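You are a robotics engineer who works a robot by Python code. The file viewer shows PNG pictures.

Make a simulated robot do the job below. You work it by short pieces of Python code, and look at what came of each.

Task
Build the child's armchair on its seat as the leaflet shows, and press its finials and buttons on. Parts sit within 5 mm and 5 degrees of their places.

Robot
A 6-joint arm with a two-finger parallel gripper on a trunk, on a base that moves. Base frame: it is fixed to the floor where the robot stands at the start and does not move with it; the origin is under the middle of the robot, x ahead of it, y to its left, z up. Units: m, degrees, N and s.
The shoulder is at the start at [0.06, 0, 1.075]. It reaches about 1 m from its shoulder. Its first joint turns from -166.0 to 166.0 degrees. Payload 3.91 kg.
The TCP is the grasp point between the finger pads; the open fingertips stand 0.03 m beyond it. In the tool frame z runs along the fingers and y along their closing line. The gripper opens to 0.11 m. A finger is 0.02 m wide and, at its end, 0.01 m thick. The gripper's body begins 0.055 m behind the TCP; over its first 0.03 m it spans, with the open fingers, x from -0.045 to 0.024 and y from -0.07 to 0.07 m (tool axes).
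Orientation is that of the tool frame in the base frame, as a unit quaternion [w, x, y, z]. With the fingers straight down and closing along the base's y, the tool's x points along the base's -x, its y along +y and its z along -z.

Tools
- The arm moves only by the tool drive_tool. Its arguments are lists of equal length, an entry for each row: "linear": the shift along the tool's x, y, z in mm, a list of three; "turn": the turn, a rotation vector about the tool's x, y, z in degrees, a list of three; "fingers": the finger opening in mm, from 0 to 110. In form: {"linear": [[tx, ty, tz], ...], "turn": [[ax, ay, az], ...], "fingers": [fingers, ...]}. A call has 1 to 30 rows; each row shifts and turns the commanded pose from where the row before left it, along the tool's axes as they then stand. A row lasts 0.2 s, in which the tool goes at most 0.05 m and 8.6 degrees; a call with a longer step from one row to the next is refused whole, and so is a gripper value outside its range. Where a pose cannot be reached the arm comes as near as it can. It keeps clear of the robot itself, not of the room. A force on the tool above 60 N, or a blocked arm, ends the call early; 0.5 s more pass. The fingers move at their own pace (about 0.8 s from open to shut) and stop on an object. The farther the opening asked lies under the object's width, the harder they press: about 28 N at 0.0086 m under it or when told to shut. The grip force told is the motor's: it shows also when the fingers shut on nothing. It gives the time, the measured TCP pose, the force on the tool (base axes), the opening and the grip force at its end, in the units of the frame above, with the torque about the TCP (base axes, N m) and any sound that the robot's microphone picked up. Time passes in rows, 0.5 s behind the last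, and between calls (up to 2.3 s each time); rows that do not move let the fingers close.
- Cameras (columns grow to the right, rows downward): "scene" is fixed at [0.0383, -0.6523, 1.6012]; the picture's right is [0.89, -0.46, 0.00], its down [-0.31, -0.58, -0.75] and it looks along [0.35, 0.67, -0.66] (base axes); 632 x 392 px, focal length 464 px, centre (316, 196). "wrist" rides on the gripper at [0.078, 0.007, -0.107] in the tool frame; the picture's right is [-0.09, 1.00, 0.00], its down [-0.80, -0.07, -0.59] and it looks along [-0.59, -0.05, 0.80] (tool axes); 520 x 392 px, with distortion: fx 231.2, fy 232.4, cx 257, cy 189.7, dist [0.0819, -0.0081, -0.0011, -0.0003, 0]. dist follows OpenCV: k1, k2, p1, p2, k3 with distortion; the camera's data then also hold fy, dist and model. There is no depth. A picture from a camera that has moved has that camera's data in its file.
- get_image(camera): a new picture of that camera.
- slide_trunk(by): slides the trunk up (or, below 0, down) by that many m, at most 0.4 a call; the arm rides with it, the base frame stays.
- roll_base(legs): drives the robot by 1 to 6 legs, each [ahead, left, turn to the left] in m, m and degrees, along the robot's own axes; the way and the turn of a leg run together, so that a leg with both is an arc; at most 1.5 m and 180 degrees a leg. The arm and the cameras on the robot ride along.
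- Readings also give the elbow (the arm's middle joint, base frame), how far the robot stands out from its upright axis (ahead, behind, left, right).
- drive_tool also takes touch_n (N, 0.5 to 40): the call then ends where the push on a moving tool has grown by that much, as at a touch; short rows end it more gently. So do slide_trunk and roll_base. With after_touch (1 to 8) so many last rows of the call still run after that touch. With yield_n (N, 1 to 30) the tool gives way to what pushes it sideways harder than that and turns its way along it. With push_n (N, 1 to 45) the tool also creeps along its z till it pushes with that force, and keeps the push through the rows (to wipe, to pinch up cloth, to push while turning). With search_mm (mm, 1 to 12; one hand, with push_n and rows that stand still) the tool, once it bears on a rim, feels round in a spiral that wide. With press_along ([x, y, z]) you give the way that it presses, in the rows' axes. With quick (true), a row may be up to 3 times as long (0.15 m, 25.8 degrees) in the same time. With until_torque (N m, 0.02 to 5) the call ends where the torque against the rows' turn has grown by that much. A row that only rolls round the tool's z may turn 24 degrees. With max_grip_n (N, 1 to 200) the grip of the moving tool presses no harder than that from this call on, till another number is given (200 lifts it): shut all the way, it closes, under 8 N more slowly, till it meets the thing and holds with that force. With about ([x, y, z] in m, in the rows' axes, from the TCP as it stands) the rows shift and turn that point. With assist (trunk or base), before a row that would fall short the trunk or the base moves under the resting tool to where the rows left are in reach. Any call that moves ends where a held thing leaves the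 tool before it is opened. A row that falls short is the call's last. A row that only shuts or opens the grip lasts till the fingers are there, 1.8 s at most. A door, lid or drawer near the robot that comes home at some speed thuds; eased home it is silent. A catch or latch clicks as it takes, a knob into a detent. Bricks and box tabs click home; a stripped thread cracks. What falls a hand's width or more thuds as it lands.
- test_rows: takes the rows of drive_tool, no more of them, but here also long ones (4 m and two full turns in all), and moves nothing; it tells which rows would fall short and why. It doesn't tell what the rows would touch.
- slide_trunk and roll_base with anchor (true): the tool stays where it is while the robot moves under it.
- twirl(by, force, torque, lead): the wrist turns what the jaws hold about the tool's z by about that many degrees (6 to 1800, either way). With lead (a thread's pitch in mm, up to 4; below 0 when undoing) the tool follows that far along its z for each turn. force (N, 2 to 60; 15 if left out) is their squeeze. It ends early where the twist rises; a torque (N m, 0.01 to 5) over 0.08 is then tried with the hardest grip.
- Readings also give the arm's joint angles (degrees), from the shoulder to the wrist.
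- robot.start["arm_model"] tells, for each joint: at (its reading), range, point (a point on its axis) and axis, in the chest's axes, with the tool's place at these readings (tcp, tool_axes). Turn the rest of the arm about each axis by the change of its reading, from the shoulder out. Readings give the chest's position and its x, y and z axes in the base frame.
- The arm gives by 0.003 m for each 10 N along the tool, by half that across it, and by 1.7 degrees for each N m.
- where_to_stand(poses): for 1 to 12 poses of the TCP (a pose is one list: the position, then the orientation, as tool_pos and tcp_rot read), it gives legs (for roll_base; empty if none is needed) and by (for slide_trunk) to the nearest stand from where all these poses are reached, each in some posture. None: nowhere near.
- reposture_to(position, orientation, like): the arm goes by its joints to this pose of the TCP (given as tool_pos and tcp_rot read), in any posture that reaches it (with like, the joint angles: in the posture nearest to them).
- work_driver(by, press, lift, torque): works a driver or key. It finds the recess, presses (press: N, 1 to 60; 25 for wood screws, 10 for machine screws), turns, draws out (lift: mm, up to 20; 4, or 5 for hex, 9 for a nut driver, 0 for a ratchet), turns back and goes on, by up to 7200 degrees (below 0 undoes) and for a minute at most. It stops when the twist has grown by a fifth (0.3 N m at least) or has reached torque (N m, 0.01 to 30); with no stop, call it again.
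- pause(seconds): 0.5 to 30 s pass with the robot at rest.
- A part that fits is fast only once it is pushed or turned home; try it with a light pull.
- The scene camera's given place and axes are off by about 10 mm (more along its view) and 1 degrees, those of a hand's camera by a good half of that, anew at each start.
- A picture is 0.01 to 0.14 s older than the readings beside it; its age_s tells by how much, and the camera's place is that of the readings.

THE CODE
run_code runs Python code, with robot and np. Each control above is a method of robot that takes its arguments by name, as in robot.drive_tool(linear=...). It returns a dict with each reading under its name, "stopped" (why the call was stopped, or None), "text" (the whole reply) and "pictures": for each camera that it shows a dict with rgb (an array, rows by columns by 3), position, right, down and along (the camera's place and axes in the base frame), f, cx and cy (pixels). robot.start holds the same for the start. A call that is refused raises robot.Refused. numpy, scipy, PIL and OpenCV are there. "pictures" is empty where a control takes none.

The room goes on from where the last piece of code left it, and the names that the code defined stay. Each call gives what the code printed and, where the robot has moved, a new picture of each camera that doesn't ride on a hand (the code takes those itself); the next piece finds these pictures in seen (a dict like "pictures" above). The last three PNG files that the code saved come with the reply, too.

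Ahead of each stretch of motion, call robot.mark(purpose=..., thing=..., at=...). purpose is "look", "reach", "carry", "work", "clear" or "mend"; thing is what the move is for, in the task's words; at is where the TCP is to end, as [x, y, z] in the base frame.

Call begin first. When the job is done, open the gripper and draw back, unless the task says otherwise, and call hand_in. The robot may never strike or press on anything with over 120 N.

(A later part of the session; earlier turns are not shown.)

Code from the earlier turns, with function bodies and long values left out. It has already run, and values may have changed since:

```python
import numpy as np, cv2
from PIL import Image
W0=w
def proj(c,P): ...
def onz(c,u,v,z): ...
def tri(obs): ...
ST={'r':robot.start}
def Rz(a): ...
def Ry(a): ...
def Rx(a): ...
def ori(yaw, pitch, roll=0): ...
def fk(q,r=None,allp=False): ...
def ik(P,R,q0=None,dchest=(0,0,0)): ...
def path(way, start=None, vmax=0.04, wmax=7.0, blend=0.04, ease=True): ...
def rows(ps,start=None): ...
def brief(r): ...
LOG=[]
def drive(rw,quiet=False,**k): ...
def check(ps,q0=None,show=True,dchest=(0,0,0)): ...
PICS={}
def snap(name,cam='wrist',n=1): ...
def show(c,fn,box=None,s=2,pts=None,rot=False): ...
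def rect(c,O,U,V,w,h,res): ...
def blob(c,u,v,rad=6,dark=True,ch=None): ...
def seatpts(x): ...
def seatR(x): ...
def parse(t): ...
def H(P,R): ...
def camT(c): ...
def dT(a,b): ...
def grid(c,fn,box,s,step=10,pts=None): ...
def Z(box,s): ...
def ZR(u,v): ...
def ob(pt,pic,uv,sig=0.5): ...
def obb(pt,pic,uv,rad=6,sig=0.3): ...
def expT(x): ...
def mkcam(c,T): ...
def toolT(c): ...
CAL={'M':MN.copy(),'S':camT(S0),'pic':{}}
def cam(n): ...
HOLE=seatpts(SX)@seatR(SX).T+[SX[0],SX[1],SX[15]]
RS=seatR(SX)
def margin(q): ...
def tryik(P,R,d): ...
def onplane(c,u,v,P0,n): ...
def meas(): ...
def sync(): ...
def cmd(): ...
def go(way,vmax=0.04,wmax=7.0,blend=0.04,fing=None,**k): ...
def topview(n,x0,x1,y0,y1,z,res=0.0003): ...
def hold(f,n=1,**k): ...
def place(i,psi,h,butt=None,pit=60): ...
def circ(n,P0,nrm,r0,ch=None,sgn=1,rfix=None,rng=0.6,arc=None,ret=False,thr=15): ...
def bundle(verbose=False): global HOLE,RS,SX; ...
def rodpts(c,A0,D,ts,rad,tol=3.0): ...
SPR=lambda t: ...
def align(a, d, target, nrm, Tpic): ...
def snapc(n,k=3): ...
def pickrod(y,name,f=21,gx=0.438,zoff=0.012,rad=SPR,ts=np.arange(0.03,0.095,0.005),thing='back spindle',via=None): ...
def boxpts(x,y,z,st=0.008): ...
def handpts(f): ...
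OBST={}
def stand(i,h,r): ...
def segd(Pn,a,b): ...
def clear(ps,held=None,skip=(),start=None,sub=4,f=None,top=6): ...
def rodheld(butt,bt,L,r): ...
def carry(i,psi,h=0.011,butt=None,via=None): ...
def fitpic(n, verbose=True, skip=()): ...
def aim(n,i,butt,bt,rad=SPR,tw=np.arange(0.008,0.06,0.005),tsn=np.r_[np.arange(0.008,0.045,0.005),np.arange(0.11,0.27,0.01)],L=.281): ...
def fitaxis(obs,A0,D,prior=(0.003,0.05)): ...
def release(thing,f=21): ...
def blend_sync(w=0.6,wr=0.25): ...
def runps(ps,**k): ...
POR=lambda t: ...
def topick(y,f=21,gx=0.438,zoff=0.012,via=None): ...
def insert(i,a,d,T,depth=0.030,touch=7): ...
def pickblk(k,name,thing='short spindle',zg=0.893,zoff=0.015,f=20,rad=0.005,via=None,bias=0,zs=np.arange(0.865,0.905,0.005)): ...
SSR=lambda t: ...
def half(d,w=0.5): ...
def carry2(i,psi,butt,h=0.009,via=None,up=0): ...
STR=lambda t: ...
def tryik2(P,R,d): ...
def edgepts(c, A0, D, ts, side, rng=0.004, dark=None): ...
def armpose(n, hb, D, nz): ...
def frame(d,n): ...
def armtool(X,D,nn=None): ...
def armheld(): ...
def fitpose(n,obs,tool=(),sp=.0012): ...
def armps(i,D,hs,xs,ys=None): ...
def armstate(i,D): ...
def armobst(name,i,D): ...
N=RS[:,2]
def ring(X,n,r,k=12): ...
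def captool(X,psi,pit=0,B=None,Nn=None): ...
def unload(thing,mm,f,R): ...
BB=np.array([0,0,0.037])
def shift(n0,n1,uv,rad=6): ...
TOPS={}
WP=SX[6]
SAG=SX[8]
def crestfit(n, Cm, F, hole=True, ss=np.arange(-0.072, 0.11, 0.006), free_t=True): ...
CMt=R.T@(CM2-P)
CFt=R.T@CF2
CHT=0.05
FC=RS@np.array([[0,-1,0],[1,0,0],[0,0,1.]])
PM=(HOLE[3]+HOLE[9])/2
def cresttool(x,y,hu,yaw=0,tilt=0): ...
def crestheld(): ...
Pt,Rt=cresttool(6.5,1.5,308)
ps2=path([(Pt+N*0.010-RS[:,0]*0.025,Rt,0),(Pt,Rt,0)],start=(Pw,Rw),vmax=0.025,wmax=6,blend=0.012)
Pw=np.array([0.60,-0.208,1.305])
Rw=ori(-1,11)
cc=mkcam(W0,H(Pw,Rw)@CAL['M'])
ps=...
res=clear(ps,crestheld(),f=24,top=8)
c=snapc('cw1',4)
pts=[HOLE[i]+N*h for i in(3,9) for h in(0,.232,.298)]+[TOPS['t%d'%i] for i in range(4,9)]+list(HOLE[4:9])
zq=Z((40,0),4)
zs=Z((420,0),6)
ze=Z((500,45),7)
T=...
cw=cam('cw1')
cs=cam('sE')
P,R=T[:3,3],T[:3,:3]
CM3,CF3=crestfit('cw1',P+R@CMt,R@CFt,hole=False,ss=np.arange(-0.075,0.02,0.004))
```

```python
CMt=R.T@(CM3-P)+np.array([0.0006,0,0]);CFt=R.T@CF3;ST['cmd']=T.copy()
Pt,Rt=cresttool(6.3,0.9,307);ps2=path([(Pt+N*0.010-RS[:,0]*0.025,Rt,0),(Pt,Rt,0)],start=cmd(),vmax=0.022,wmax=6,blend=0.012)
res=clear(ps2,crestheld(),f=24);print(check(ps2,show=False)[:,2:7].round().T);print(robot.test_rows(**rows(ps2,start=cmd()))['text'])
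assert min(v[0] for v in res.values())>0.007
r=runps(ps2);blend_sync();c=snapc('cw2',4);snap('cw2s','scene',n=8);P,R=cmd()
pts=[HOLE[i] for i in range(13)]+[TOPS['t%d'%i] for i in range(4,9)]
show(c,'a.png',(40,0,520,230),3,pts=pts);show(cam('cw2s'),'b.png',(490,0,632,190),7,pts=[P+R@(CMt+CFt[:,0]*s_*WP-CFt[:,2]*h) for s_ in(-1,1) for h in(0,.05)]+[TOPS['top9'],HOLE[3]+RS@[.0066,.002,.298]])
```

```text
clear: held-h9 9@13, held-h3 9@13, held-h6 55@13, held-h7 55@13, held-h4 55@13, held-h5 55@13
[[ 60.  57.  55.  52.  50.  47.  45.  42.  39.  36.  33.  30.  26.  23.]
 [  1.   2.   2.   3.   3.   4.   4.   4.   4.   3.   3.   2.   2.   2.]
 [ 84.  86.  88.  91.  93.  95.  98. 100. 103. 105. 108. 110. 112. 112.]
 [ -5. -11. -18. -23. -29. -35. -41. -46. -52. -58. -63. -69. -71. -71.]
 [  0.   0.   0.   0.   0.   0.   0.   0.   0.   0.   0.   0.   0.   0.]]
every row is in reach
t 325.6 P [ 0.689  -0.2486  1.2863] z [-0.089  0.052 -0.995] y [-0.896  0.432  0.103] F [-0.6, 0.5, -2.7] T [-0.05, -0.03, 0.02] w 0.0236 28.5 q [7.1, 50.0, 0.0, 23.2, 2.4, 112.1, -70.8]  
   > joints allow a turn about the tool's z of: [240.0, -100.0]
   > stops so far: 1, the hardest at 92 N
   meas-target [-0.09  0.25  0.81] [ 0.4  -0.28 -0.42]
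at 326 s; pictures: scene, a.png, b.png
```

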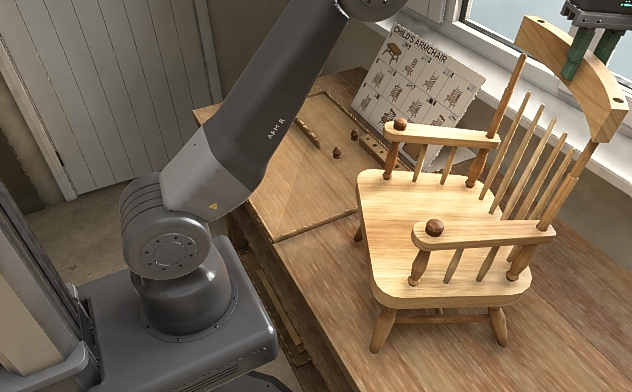

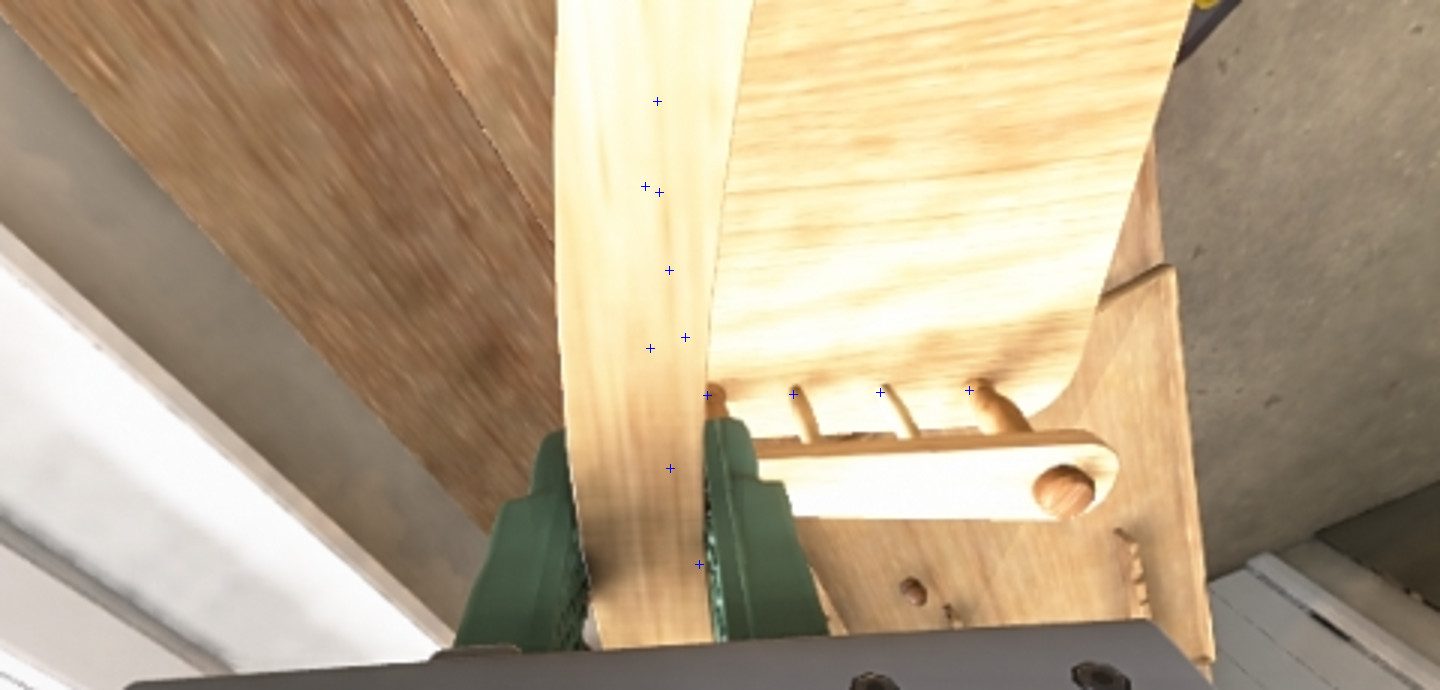

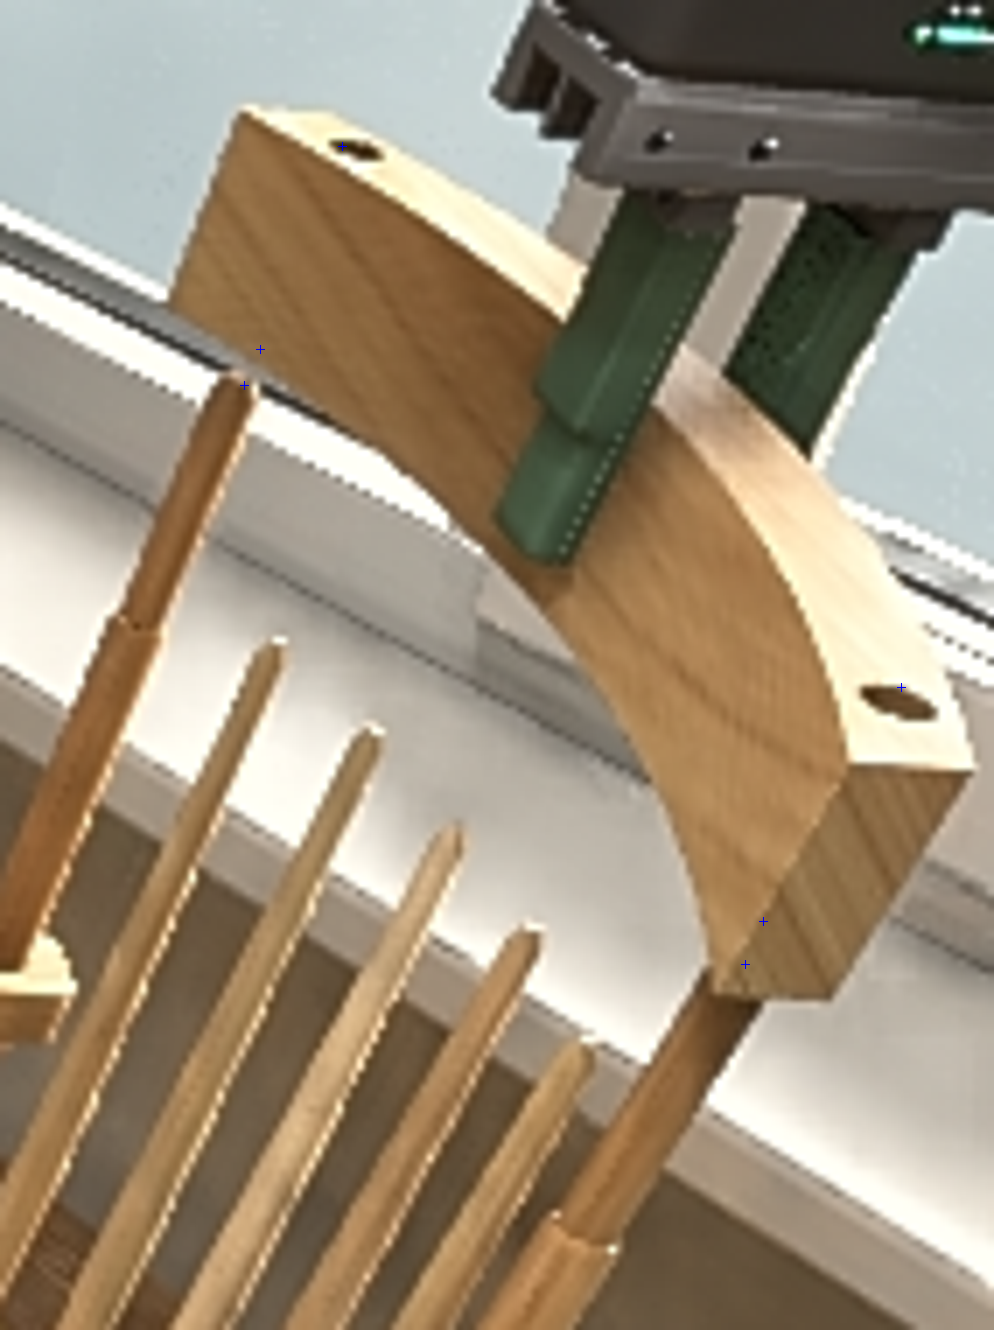

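```python
zt=Z((490,0),7);zw=Z((40,0),3)
hf=zt(357,150);hn=zt(899,703)
CAL['pic']['cw2']=meas()
HF=lambda h=0:CMt+CFt[:,0]*WP*1.004-CFt[:,2]*h
HN=lambda h=0:CMt-CFt[:,0]*WP*1.004-CFt[:,2]*h
T=fitpose('cw2',[(HOLE[2],zw(797,391),.7),(HOLE[1],zw(886,390),.7),(HOLE[0]+N*.004,zw(979,388),1.)],[(HF(),hf,.6),(HN(),hn,.6)],sp=.001)
W=lambda X:T[:3,:3]@X+T[:3,3]
print('far',(RS.T@(W(HF(.05))-HOLE[3])*1000).round(1),'near',(RS.T@(W(HN(.05))-HOLE[9])*1000).round(1),'normal',np.degrees(RS.T@T[:3,:3]@CFt[:,2])[:2])
cs=cam('cw2s');print(proj(cs,[W(HF()),W(HN())]),hf,hn)
print('ray-plane far',(RS.T@(onplane(cs,*hf,W(HF()),N)-HOLE[3])*1000).round(1),'near',(RS.T@(onplane(cs,*hn,W(HN()),N)-HOLE[9])*1000).round(1))
print('post3 top px',(RS.T@(onplane(cs,*zt(240,380),HOLE[3]+N*.2985,N)-HOLE[3])*1000).round(1))
show(cs,'b.png',(505,10,550,100),14,pts=[W(HF(h)) for h in(0,.05,.06,.09,.125)]+[HOLE[3]+RS@[.0066,.002,.298],TOPS['sh3']])
show(cs,'a.png',(560,90,632,185),12,pts=[W(HN(h)) for h in(0,.05,.06,.09,.125)]+[TOPS['top9'],TOPS['sh9']])
```

```text
shift [ 0.64 -1.36 -1.62] [-0.04 -0.07 -0.07] res [ 0.1 -0.  -0.3 -0.6 -0.6  0.1 -1.7 -0.2  0.4 -0.4]
far [  8.4   1.2 307.4] near [  6.5   0.2 305.1] normal [-0.1671 -0.5181]
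[[539.5691  20.8757]
 [618.2249  99.7373]] (540.5714285714286, 21.0) (618.0, 100.0)
ray-plane far [  9.9   0.5 357.4] near [  5.7  -1.  355.1]
post3 top px [  5.8   3.4 298.5]
at 326 s; pictures: b.png, a.png
```

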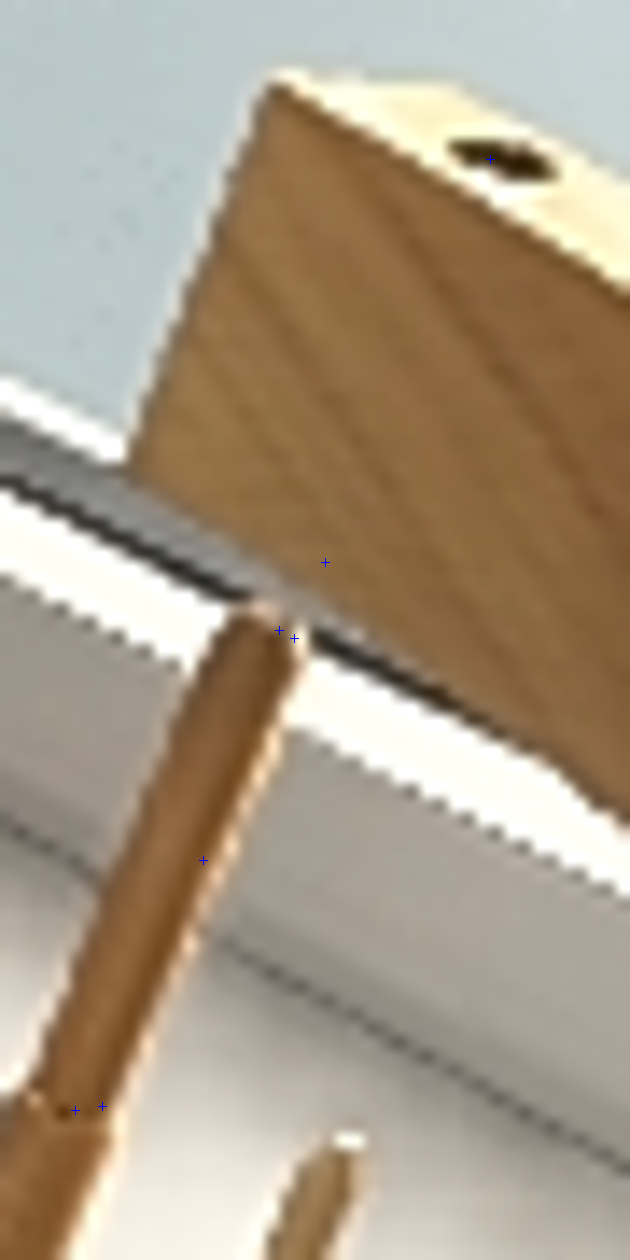

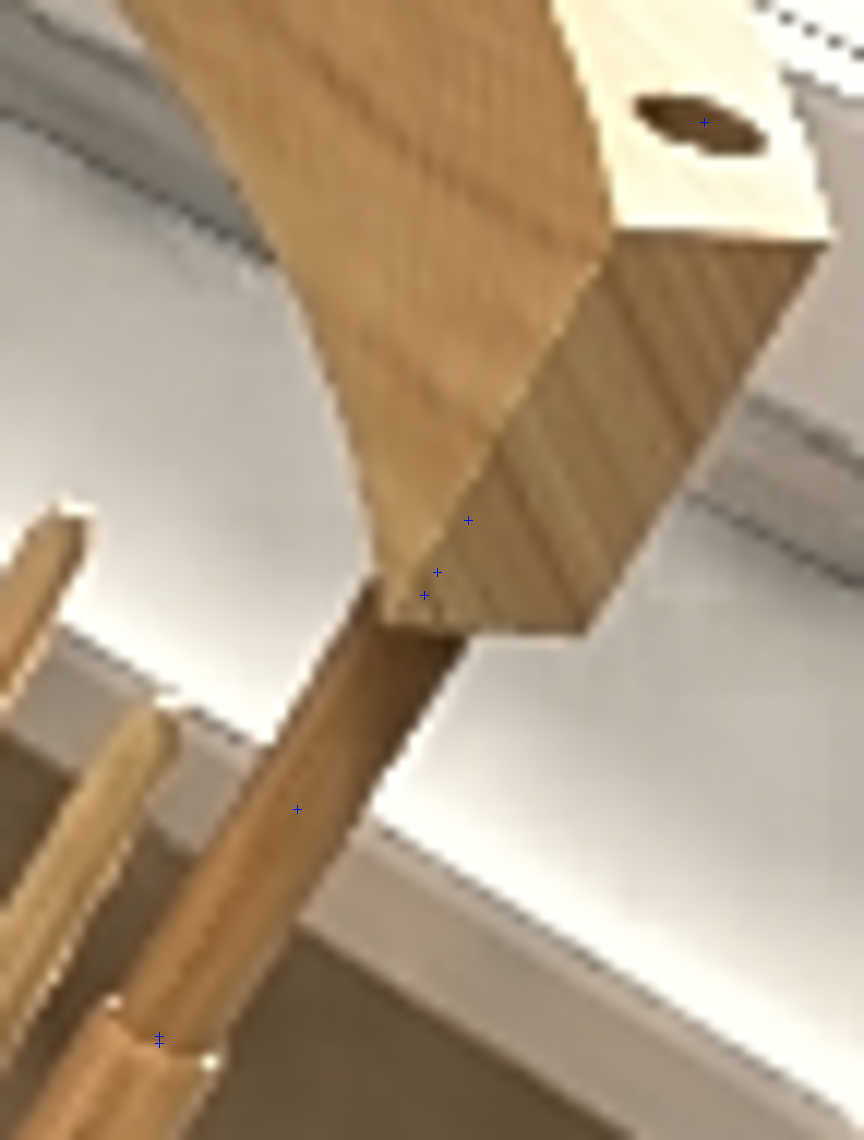

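```python
ST['cmd']=T.copy()
def crestps(hs):
    return [(*cresttool(np.interp(h,[255,295],[4.3,5.4]),np.interp(h,[255,295],[0.4,1.3]),h,np.interp(h,[255,295],[0.3,0.37])),0) for h in hs]
def creststate():
    Tm=meas();Wm=lambda X:Tm[:3,:3]@X+Tm[:3,3];print('far',(RS.T@(Wm(HF(.05))-HOLE[3])*1000).round(1),'near',(RS.T@(Wm(HN(.05))-HOLE[9])*1000).round(1))
r=runps(crestps([304,302,299,296,292,285,275,265,257]),touch_n=6);creststate()
snap('cw3s','scene',n=8);P,R=cmd();show(cam('cw3s'),'b.png',(490,20,632,210),7,pts=[P+R@HF(),P+R@HN()])
```

```text
t 328.4 P [ 0.6818 -0.2445  1.2366] z [-0.099  0.039 -0.994] y [-0.905  0.413  0.106] F [0.0, -0.4, -2.7] T [-0.01, -0.03, 0.03] w 0.0236 27.4 q [6.6, 48.1, 0.0, 34.6, 1.5, 103.0, -71.9]  
   > joints allow a turn about the tool's z of: [240.0, -100.0]
   > stops so far: 1, the hardest at 92 N
   meas-target [-0.28  1.34  0.52] [-0.29  0.16  0.55]
far [  1.7   1.5 256.6] near [  5.3   0.6 258.3]
at 328 s; pictures: scene, b.png
```

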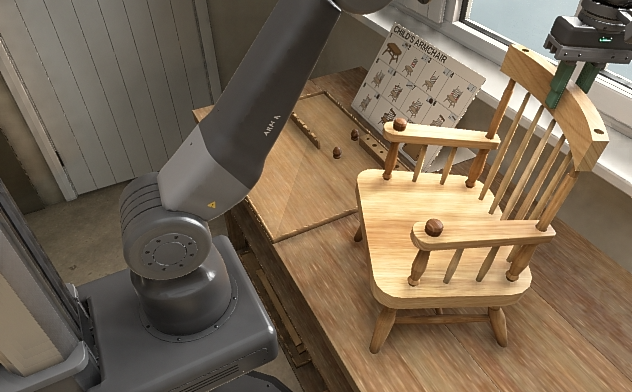

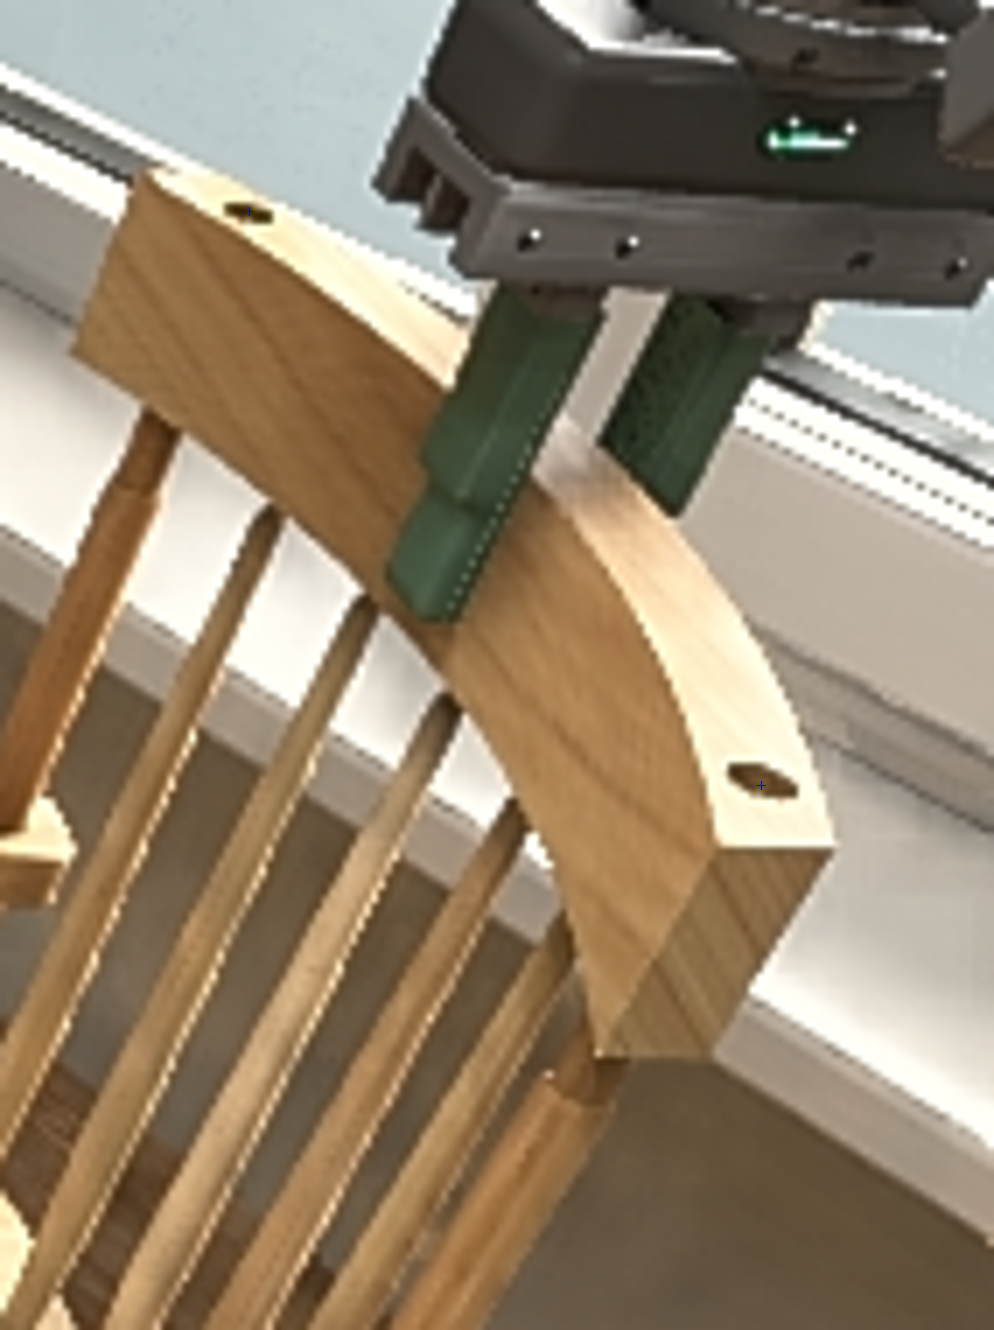

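```python
import inspect
print(creststate())
print(cmd(), meas())
```

```text
far [  1.7   1.5 256.6] near [  5.3   0.6 258.3]
None
(array([ 0.6811, -0.2457,  1.2359]), array([[-0.4226, -0.9013, -0.095 ],
       [-0.9063,  0.4204,  0.0436],
       [ 0.0006,  0.1046, -0.9945]])) [[-0.4139 -0.905  -0.0982  0.6809]
 [-0.9103  0.4122  0.0377 -0.2443]
 [ 0.0063  0.105  -0.9945  1.2365]
 [ 0.      0.      0.      1.    ]]
at 328 s; pictures: none, as the robot has not moved
```

```python
cs=snap('s_c1','scene',4);cw=snap('w_c1','wrist',4)
show(cs,'a.png',(300,0,632,260),3.5)
show(cw,'b.png',None,2)
```

```text
at 328 s; pictures: a.png, b.png
```

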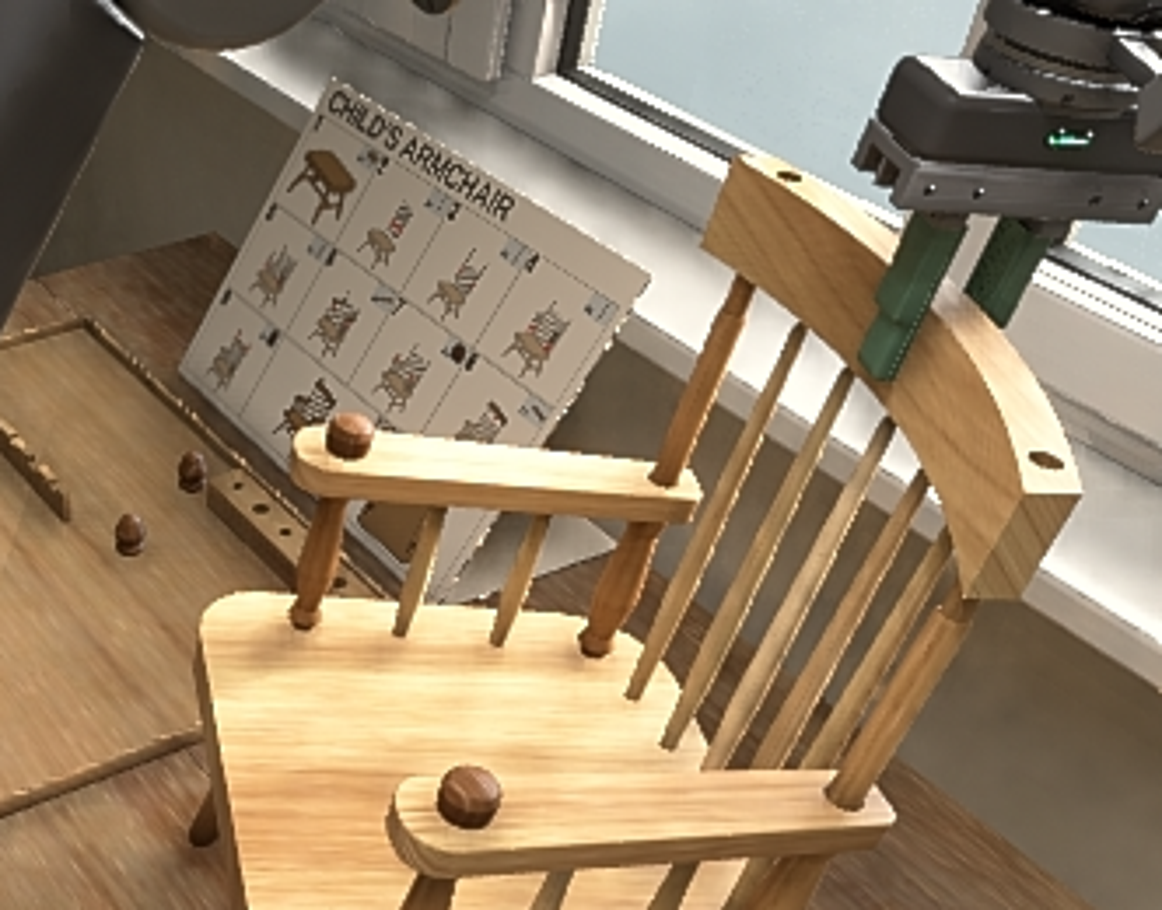

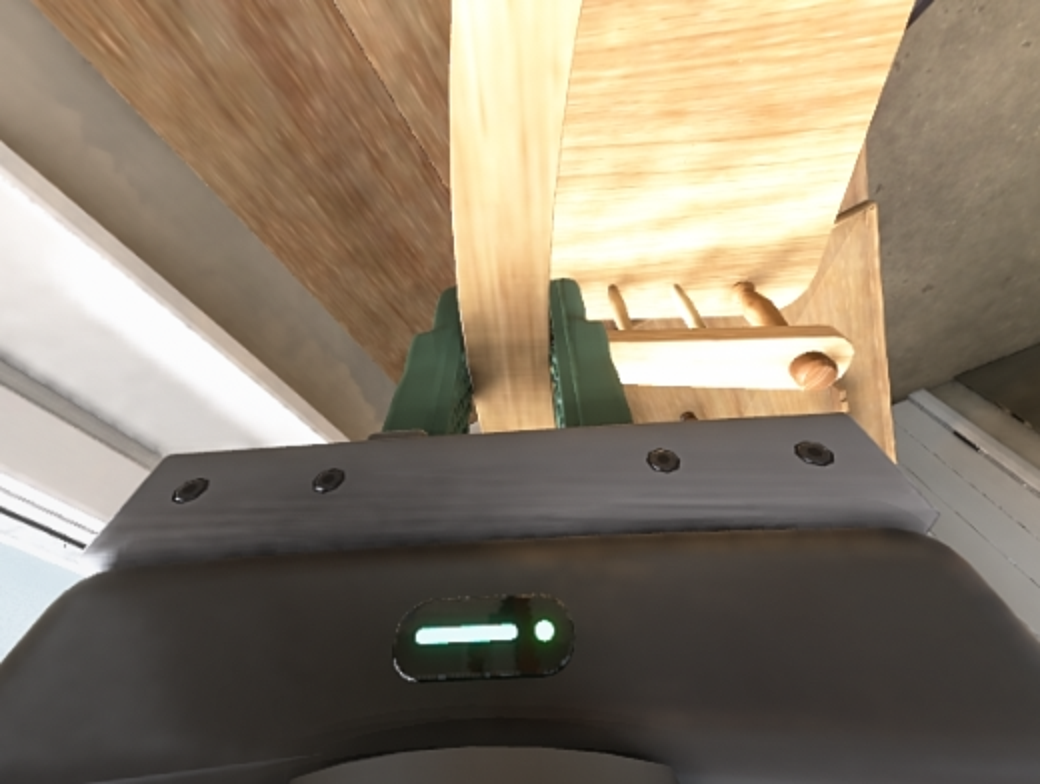

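```python
print(LOG[-1][:900])
def crestps2(hs,x=4.5,y=0.2,yaw=-0.1): return [(*cresttool(x,y,h,yaw),0) for h in hs]
ps=crestps2([255.5,254,252.5,251,249.5,248,246,244])
print([ (RS.T@(p[0]-cmd()[0])*1000).round(1) for p in ps])
robot.mark(purpose='carry',thing='crest rail',at=cresttool(4.5,.2,232.5,-.1)[0].tolist())
r=runps(ps,touch_n=6);creststate()
```

```text
clock: 328.4
tool_pos: [0.6818, -0.2445, 1.2366]
tcp_rot: [-0.031, -0.54, 0.84, 0.043]
ft_force: [0.0, -0.4, -2.7]
wrist_torque: [-0.01, -0.03, 0.03]
width: 0.0236
finger_force: 27.4
joint angles: [6.6, 48.1, 0.0, 34.6, 1.5, 103.0, -71.9]
elbow: [0.3428, -0.1435, 1.4475]
joints allow a turn about the tool's z of: [240.0, -100.0]
trunk travel left (down, up): [-0.538, 0.002]
robot x, y, heading: [-0.0011, -0.1148, -0.1]
stands out: [0.752, 0.28, 0.28, 0.28]
chest position: [0.0013, -0.1121, 1.1238]
chest axes: [[1.0, -0.0022, -0.002], [0.0022, 1.0, 0.0004], [0.002, -0.0004, 1.0]]
stops so far: 1, the hardest at 92 N
[array([ 0.2, -0.4, -1.5]), array([ 0.2, -0.4, -3. ]), array([ 0.2, -0.4, -4.5]), array([ 0.2, -0.4, -6. ]), array([ 0.2, -0.4, -7.5]), array([ 0.2, -0.4, -9. ]), array([  0.2,  -0.4, -11. ]), array([  0.2,  -0.4, -13. ])]
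t 330.5 P [ 0.6801 -0.2442  1.2239] z [-0.098  0.039 -0.994] y [-0.902  0.42   0.106] F [0.2, -0.1, -2.3] T [-0.01, -0.06, 0.0] w 0.0236 27.7 q [6.6, 47.9, 0.0, 36.9, 1.6, 100.8, -71.5]  
   > joints allow a turn about the tool's z of: [240.0, -100.0]
   > stops so far: 1, the hardest at 92 N
   meas-target [-1.14  1.92  0.63] [-0.25  0.12  0.48]
far [  1.9   1.5 243.7] near [  3.4   0.5 245.2]
at 331 s; pictures: scene
```

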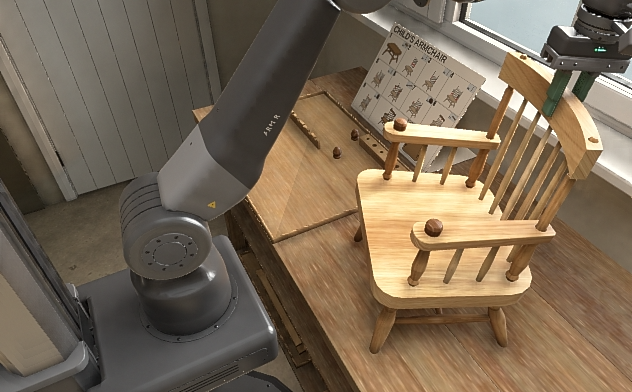

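```python
ps=crestps2([241.5,239,236.5,234.5,233,231.5,230,228.5,227],x=4.8)
r=runps(ps,touch_n=8);creststate()
cs=snap('s_c2','scene',4);show(cs,'a.png',(400,20,632,260),4)
```

```text
t 333.0 P [ 0.6789 -0.2463  1.2133] z [-0.099  0.041 -0.994] y [-0.901  0.42   0.107] F [0.5, 1.0, -0.5] T [0.08, 0.02, -0.04] w 0.0236 27.9 q [6.7, 48.0, 0.0, 38.5, 1.7, 99.2, -71.6] STOP stopped in row 9: the force on the tool changed by as much as was asked; the commanded pose now lies on the row's line, as far along as the tool got
   > joints allow a turn about the tool's z of: [240.0, -100.0]
   > stops so far: 1, the hardest at 92 N
   > stopped in row 9: the force on the tool changed by as much as was asked; the commanded pose now lies on the row's line, as far along as the tool got
   meas-target [-0.22 -0.6   6.49] [-0.12  0.22  0.47]
far [  3.3  -0.3 233. ] near [  4.8  -1.3 234.1]
at 333 s; pictures: scene, a.png
```

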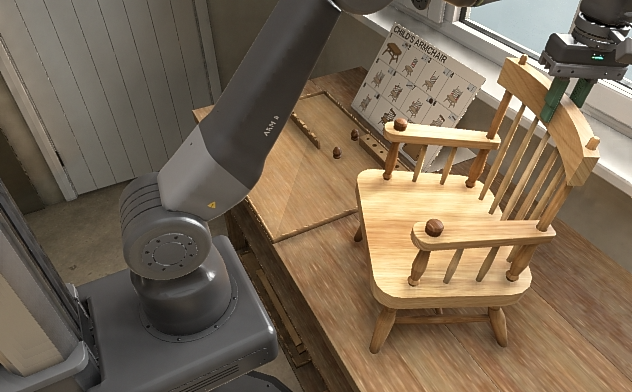

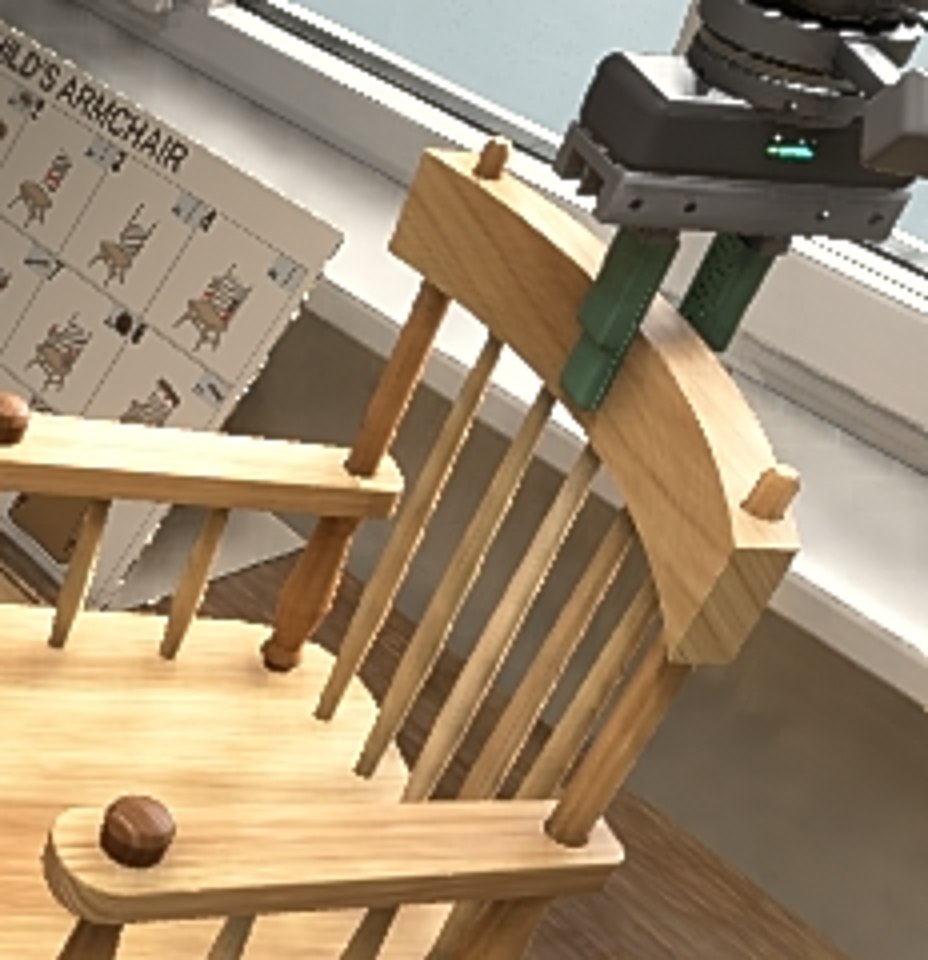

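```python
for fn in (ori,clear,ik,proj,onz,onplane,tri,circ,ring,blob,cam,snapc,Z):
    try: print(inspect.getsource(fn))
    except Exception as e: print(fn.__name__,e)
print(BB,RS,HOLE[3],HOLE[9]);print(len(OBST),OBST[-3:]);print(list(PICS.keys()))
cs=snap('s_c3','scene',12);show(cs,'a.png',(320,120,380,170),16)
```

```text
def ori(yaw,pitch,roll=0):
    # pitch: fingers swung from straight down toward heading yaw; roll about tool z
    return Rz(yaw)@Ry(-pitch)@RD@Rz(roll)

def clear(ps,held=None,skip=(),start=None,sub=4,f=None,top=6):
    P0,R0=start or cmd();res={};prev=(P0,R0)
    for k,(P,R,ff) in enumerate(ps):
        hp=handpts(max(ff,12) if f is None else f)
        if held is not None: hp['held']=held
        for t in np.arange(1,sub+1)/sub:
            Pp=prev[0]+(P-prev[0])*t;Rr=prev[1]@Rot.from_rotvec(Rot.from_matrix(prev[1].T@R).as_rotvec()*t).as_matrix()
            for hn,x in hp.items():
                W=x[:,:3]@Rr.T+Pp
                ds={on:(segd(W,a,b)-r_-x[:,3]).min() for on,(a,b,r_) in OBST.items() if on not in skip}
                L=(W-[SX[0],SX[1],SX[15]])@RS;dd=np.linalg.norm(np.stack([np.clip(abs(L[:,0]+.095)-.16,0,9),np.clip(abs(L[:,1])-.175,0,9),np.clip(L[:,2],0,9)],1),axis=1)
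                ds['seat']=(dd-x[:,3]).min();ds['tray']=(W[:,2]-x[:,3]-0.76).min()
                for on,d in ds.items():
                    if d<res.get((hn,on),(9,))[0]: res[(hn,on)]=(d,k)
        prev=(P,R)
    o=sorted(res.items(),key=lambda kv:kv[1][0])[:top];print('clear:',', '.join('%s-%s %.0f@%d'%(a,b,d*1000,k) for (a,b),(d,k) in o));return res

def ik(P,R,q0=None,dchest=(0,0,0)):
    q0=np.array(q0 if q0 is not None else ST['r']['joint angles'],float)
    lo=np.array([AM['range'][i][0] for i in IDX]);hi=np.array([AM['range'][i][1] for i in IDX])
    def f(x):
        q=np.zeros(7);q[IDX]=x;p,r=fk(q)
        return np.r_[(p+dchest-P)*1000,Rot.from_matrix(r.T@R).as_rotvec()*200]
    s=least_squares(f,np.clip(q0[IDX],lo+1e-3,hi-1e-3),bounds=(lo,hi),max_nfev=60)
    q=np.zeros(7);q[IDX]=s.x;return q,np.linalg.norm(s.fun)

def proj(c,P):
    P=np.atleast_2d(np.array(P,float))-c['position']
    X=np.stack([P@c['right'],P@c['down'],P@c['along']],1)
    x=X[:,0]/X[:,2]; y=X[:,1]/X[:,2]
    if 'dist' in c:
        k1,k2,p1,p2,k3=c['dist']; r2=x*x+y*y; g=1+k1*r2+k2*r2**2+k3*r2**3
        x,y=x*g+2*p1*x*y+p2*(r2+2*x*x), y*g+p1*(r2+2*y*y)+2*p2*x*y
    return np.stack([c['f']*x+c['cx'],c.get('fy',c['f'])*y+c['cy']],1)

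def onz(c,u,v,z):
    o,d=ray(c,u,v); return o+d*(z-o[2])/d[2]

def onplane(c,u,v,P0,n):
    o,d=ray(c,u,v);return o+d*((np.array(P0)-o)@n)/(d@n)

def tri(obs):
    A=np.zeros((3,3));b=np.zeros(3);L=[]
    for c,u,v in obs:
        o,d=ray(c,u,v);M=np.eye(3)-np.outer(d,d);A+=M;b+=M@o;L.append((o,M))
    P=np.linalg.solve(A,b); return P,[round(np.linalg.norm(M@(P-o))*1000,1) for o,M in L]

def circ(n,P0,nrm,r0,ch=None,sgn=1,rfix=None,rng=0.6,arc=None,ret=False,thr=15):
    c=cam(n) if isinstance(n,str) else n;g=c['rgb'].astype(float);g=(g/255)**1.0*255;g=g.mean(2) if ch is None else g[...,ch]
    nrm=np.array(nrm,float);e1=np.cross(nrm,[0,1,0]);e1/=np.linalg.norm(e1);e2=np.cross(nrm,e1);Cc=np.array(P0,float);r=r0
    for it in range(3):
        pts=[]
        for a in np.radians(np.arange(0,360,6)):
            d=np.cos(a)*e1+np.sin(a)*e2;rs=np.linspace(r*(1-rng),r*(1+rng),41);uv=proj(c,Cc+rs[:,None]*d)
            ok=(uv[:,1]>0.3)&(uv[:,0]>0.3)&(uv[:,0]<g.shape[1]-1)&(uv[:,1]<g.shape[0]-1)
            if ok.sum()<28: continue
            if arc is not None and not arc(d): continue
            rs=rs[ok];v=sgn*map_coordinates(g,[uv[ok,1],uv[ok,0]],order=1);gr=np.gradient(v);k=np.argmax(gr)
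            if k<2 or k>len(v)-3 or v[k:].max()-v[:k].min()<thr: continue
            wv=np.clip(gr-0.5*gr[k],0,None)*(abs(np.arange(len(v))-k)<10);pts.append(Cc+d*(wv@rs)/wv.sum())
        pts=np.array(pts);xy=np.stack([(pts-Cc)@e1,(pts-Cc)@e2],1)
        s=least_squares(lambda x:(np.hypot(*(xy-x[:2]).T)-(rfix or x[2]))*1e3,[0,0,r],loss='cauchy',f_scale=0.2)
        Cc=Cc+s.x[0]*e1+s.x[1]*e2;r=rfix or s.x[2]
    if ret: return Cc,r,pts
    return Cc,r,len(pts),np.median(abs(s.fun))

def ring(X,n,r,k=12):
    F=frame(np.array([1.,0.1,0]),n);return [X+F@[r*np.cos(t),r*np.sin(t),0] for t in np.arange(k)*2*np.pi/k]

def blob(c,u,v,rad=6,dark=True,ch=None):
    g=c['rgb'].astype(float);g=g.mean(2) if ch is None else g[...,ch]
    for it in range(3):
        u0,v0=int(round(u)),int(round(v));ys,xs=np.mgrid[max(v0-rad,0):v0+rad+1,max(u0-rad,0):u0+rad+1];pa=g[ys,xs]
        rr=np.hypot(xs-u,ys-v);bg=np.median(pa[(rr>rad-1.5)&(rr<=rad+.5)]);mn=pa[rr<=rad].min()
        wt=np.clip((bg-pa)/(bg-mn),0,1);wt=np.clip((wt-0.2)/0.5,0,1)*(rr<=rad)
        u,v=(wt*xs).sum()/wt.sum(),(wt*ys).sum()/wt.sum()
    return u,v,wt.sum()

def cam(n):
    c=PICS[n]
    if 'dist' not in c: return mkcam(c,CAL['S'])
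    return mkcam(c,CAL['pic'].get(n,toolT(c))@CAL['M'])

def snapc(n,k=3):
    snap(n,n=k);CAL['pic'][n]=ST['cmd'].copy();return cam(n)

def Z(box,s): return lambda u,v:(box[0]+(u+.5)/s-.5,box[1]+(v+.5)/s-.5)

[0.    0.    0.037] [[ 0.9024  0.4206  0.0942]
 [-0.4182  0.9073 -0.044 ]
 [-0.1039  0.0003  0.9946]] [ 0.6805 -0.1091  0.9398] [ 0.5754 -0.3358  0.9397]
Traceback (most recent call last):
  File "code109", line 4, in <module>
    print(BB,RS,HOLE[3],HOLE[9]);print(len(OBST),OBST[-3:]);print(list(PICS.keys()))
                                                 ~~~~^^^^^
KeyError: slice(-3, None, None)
at 333 s; pictures: none, as the robot has not moved
```

```python
print(list(OBST.keys()));print(list(PICS.keys()))
cs=snap('s_c3','scene',12);show(cs,'a.png',(322,120,372,165),20)
```

```text
['h4', 'h5', 'h6', 'h7', 'h8', 'h9', 'h3', 'h10', 'h11', 'h2', 'h1', 'h12', 'h0', 'armL0', 'armL1', 'armR0', 'armR1', 'butL', 'butR', 'legFL']
['tray1', 'leaf1', 'leaf2', 'scene1', 'W0', 'S0', 'pg1', 'g1', 'h1', 'h1s', 'h2', 'h2s', 'h3', 'h4', 'h5', 'h6', 'pg2', 'g2', 'i5', 'i5s', 'i5b', 'i5bs', 'pg3', 'g3', 'i6', 'i6s', 'pg4', 'g4', 'i7', 'i7s', 'pg5', 'g5', 'i8', 'i8s', 'i8b', 'i8bs', 'pg6', 'g6', 'i9', 'i9s', 'i9b', 'pg7', 'g7', 'i3', 'i3s', 'i3b', 'pb0', 'gb0', 'i10', 'i10s', 'x', 'pb2', 'gb2', 'i11', 'i11s', 'pb3', 'i2', 'i2s', 'pb5', 'i1', 'i1s', 'pb1', 'gb1', 'i12', 'i12s', 'pb4', 'i0', 'i0s', 'sN', 'ta1', 'sC', 'ta2', 'ga0', 'ga1', 'al1', 'al1s', 'al2', 'al2s', 'al3', 'al3s', 'al4s', 'ga2', 'ga3', 'ar1', 'ar1s', 'ar2s', 'bu0', 'bu1', 'sD', 'bl1', 'bl1s', 'bl2', 'bl3', 'bu2', 'bu3', 'br1', 'br1s', 'br2', 'bl4', 'bl5', 'sE', 'cr0', 'cr1', 'cr2', 'cw1', 'cw1s', 'cw2', 'cw2s', 'cw3s', 's_c1', 'w_c1', 's_c2']
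at 333 s; pictures: a.png
```

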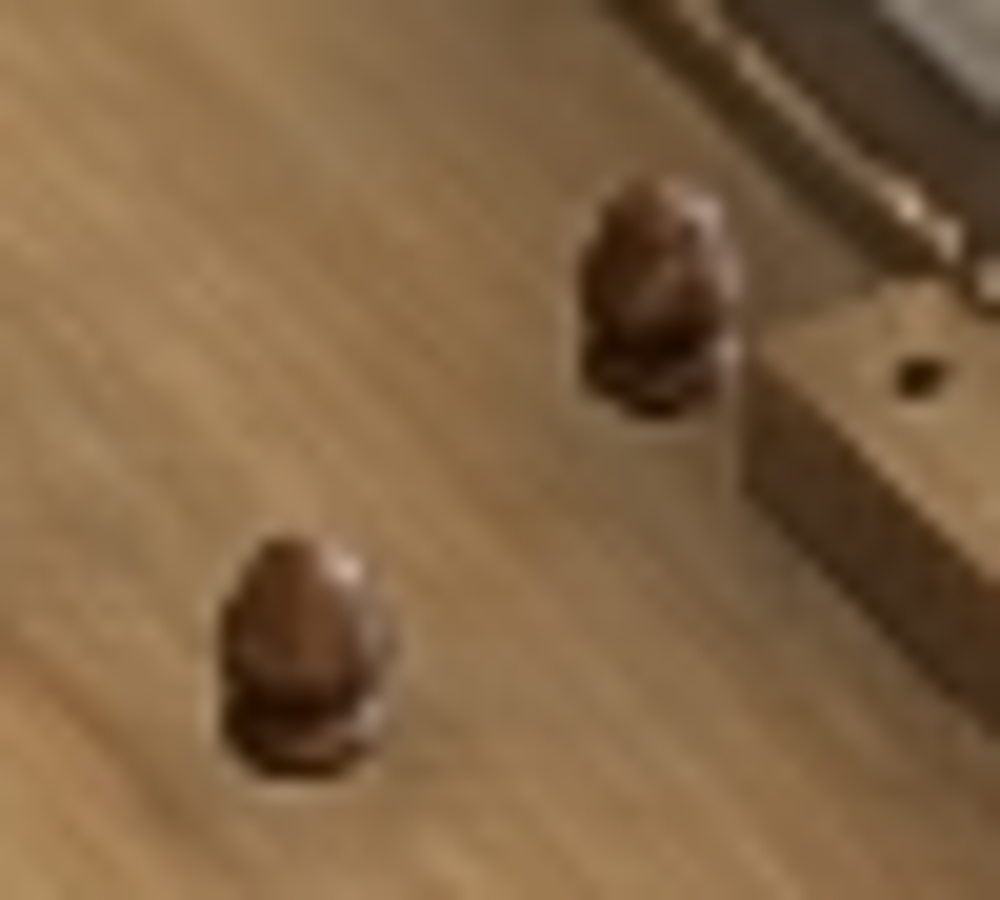

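```python
F1=np.array([0.691,0.371,0.783]);F2=np.array([0.599,0.319,0.783])
res=[]
for n,c0 in PICS.items():
    if 'dist' not in c0: continue
    c=cam(n)
    for k,F in enumerate((F1,F2)):
        d=F-c['position'];z=d@c['along']
        if z<=0.02: continue
        u,v=proj(c,F)[0]
        if 15<u<505 and 15<v<215 and abs(d@c['right']/z)<1.2 and abs(d@c['down']/z)<1: res.append((k,round(np.linalg.norm(d),3),n,int(u),int(v),round(np.degrees(np.arcsin(-d[2]/np.linalg.norm(d))))))
res.sort();print(res)
tiles=[]
for k in (0,1):
    row=[]
    for (kk,d,n,u,v,el) in [x for x in res if x[0]==k][:6]:
        im=Image.fromarray(PICS[n]['rgb']).crop((u-25,v-25,u+25,v+25)).resize((250,250),Image.BICUBIC);row.append(np.array(im))
    while len(row)<6: row.append(np.zeros((250,250,3),np.uint8))
    tiles.append(np.hstack(row))
Image.fromarray(np.vstack(tiles)).save('a.png')
```

```text
[(0, np.float64(0.227), 'gb0', 317, 31, 58), (0, np.float64(0.254), 'gb2', 420, 20, 50), (0, np.float64(0.28), 'pb0', 303, 28, 60), (0, np.float64(0.397), 'ta2', 354, 180, 42), (0, np.float64(0.398), 'ta1', 352, 181, 42), (0, np.float64(0.534), 'tray1', 247, 180, 51), (0, np.float64(0.633), 'bl5', 481, 108, 46), (0, np.float64(0.638), 'bl2', 478, 107, 47), (0, np.float64(0.638), 'bl3', 478, 107, 47), (0, np.float64(0.666), 'bl4', 466, 102, 49), (0, np.float64(0.669), 'bl1', 464, 101, 49), (1, np.float64(0.194), 'ga0', 380, 185, 29), (1, np.float64(0.195), 'ga1', 381, 182, 30), (1, np.float64(0.284), 'ga2', 243, 206, 29), (1, np.float64(0.324), 'cr1', 457, 210, 35), (1, np.float64(0.327), 'ta1', 326, 132, 55), (1, np.float64(0.327), 'ta2', 328, 131, 55), (1, np.float64(0.375), 'cr0', 410, 168, 46), (1, np.float64(0.49), 'tray1', 216, 146, 58), (1, np.float64(0.578), 'bl5', 459, 62, 53), (1, np.float64(0.583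), 'bl2', 456, 61, 53), (1, np.float64(0.583), 'bl3', 456, 61, 53), (1, np.float64(0.613), 'bl4', 445, 58, 55), (1, np.float64(0.617), 'bl1', 443, 57, 55), (1, np.float64(0.851), 'w_c1', 344, 211, 42), (1, np.float64(0.888), 'cw2', 344, 197, 44)]
at 333 s; pictures: a.png
```

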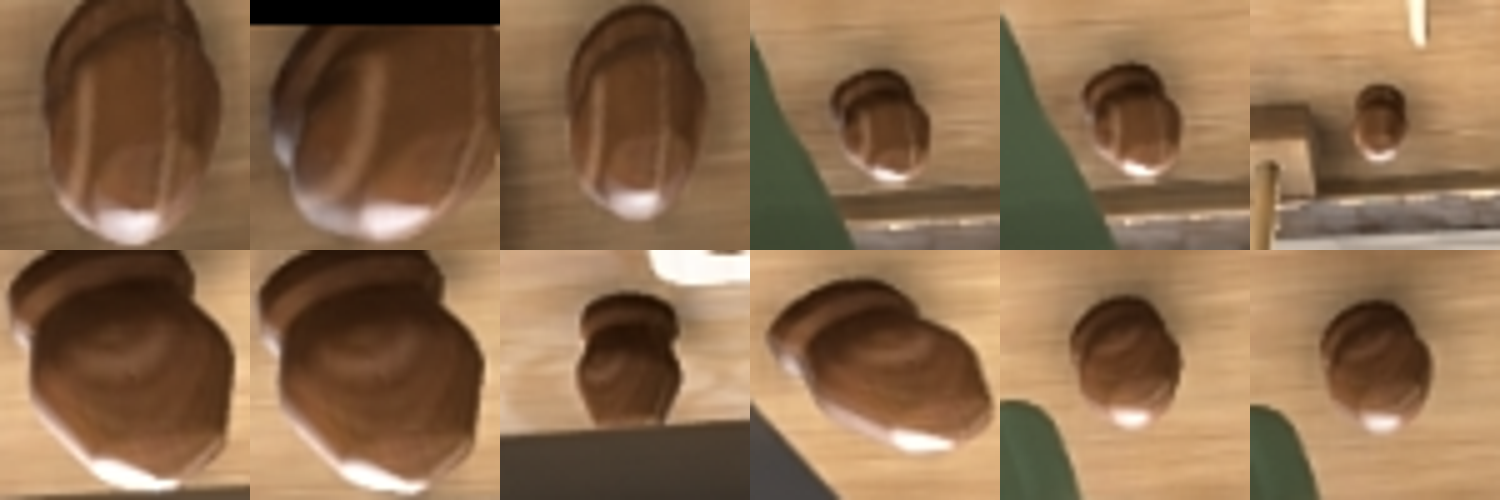

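```python
show(cam('ga1'),'a.png',(340,140,420,220),12)
show(cam('cr1'),'b.png',(425,180,490,240),14)
show(cam('ga2'),'c.png',(213,176,273,236),14)
```

```text
at 333 s; pictures: a.png, b.png, c.png
```

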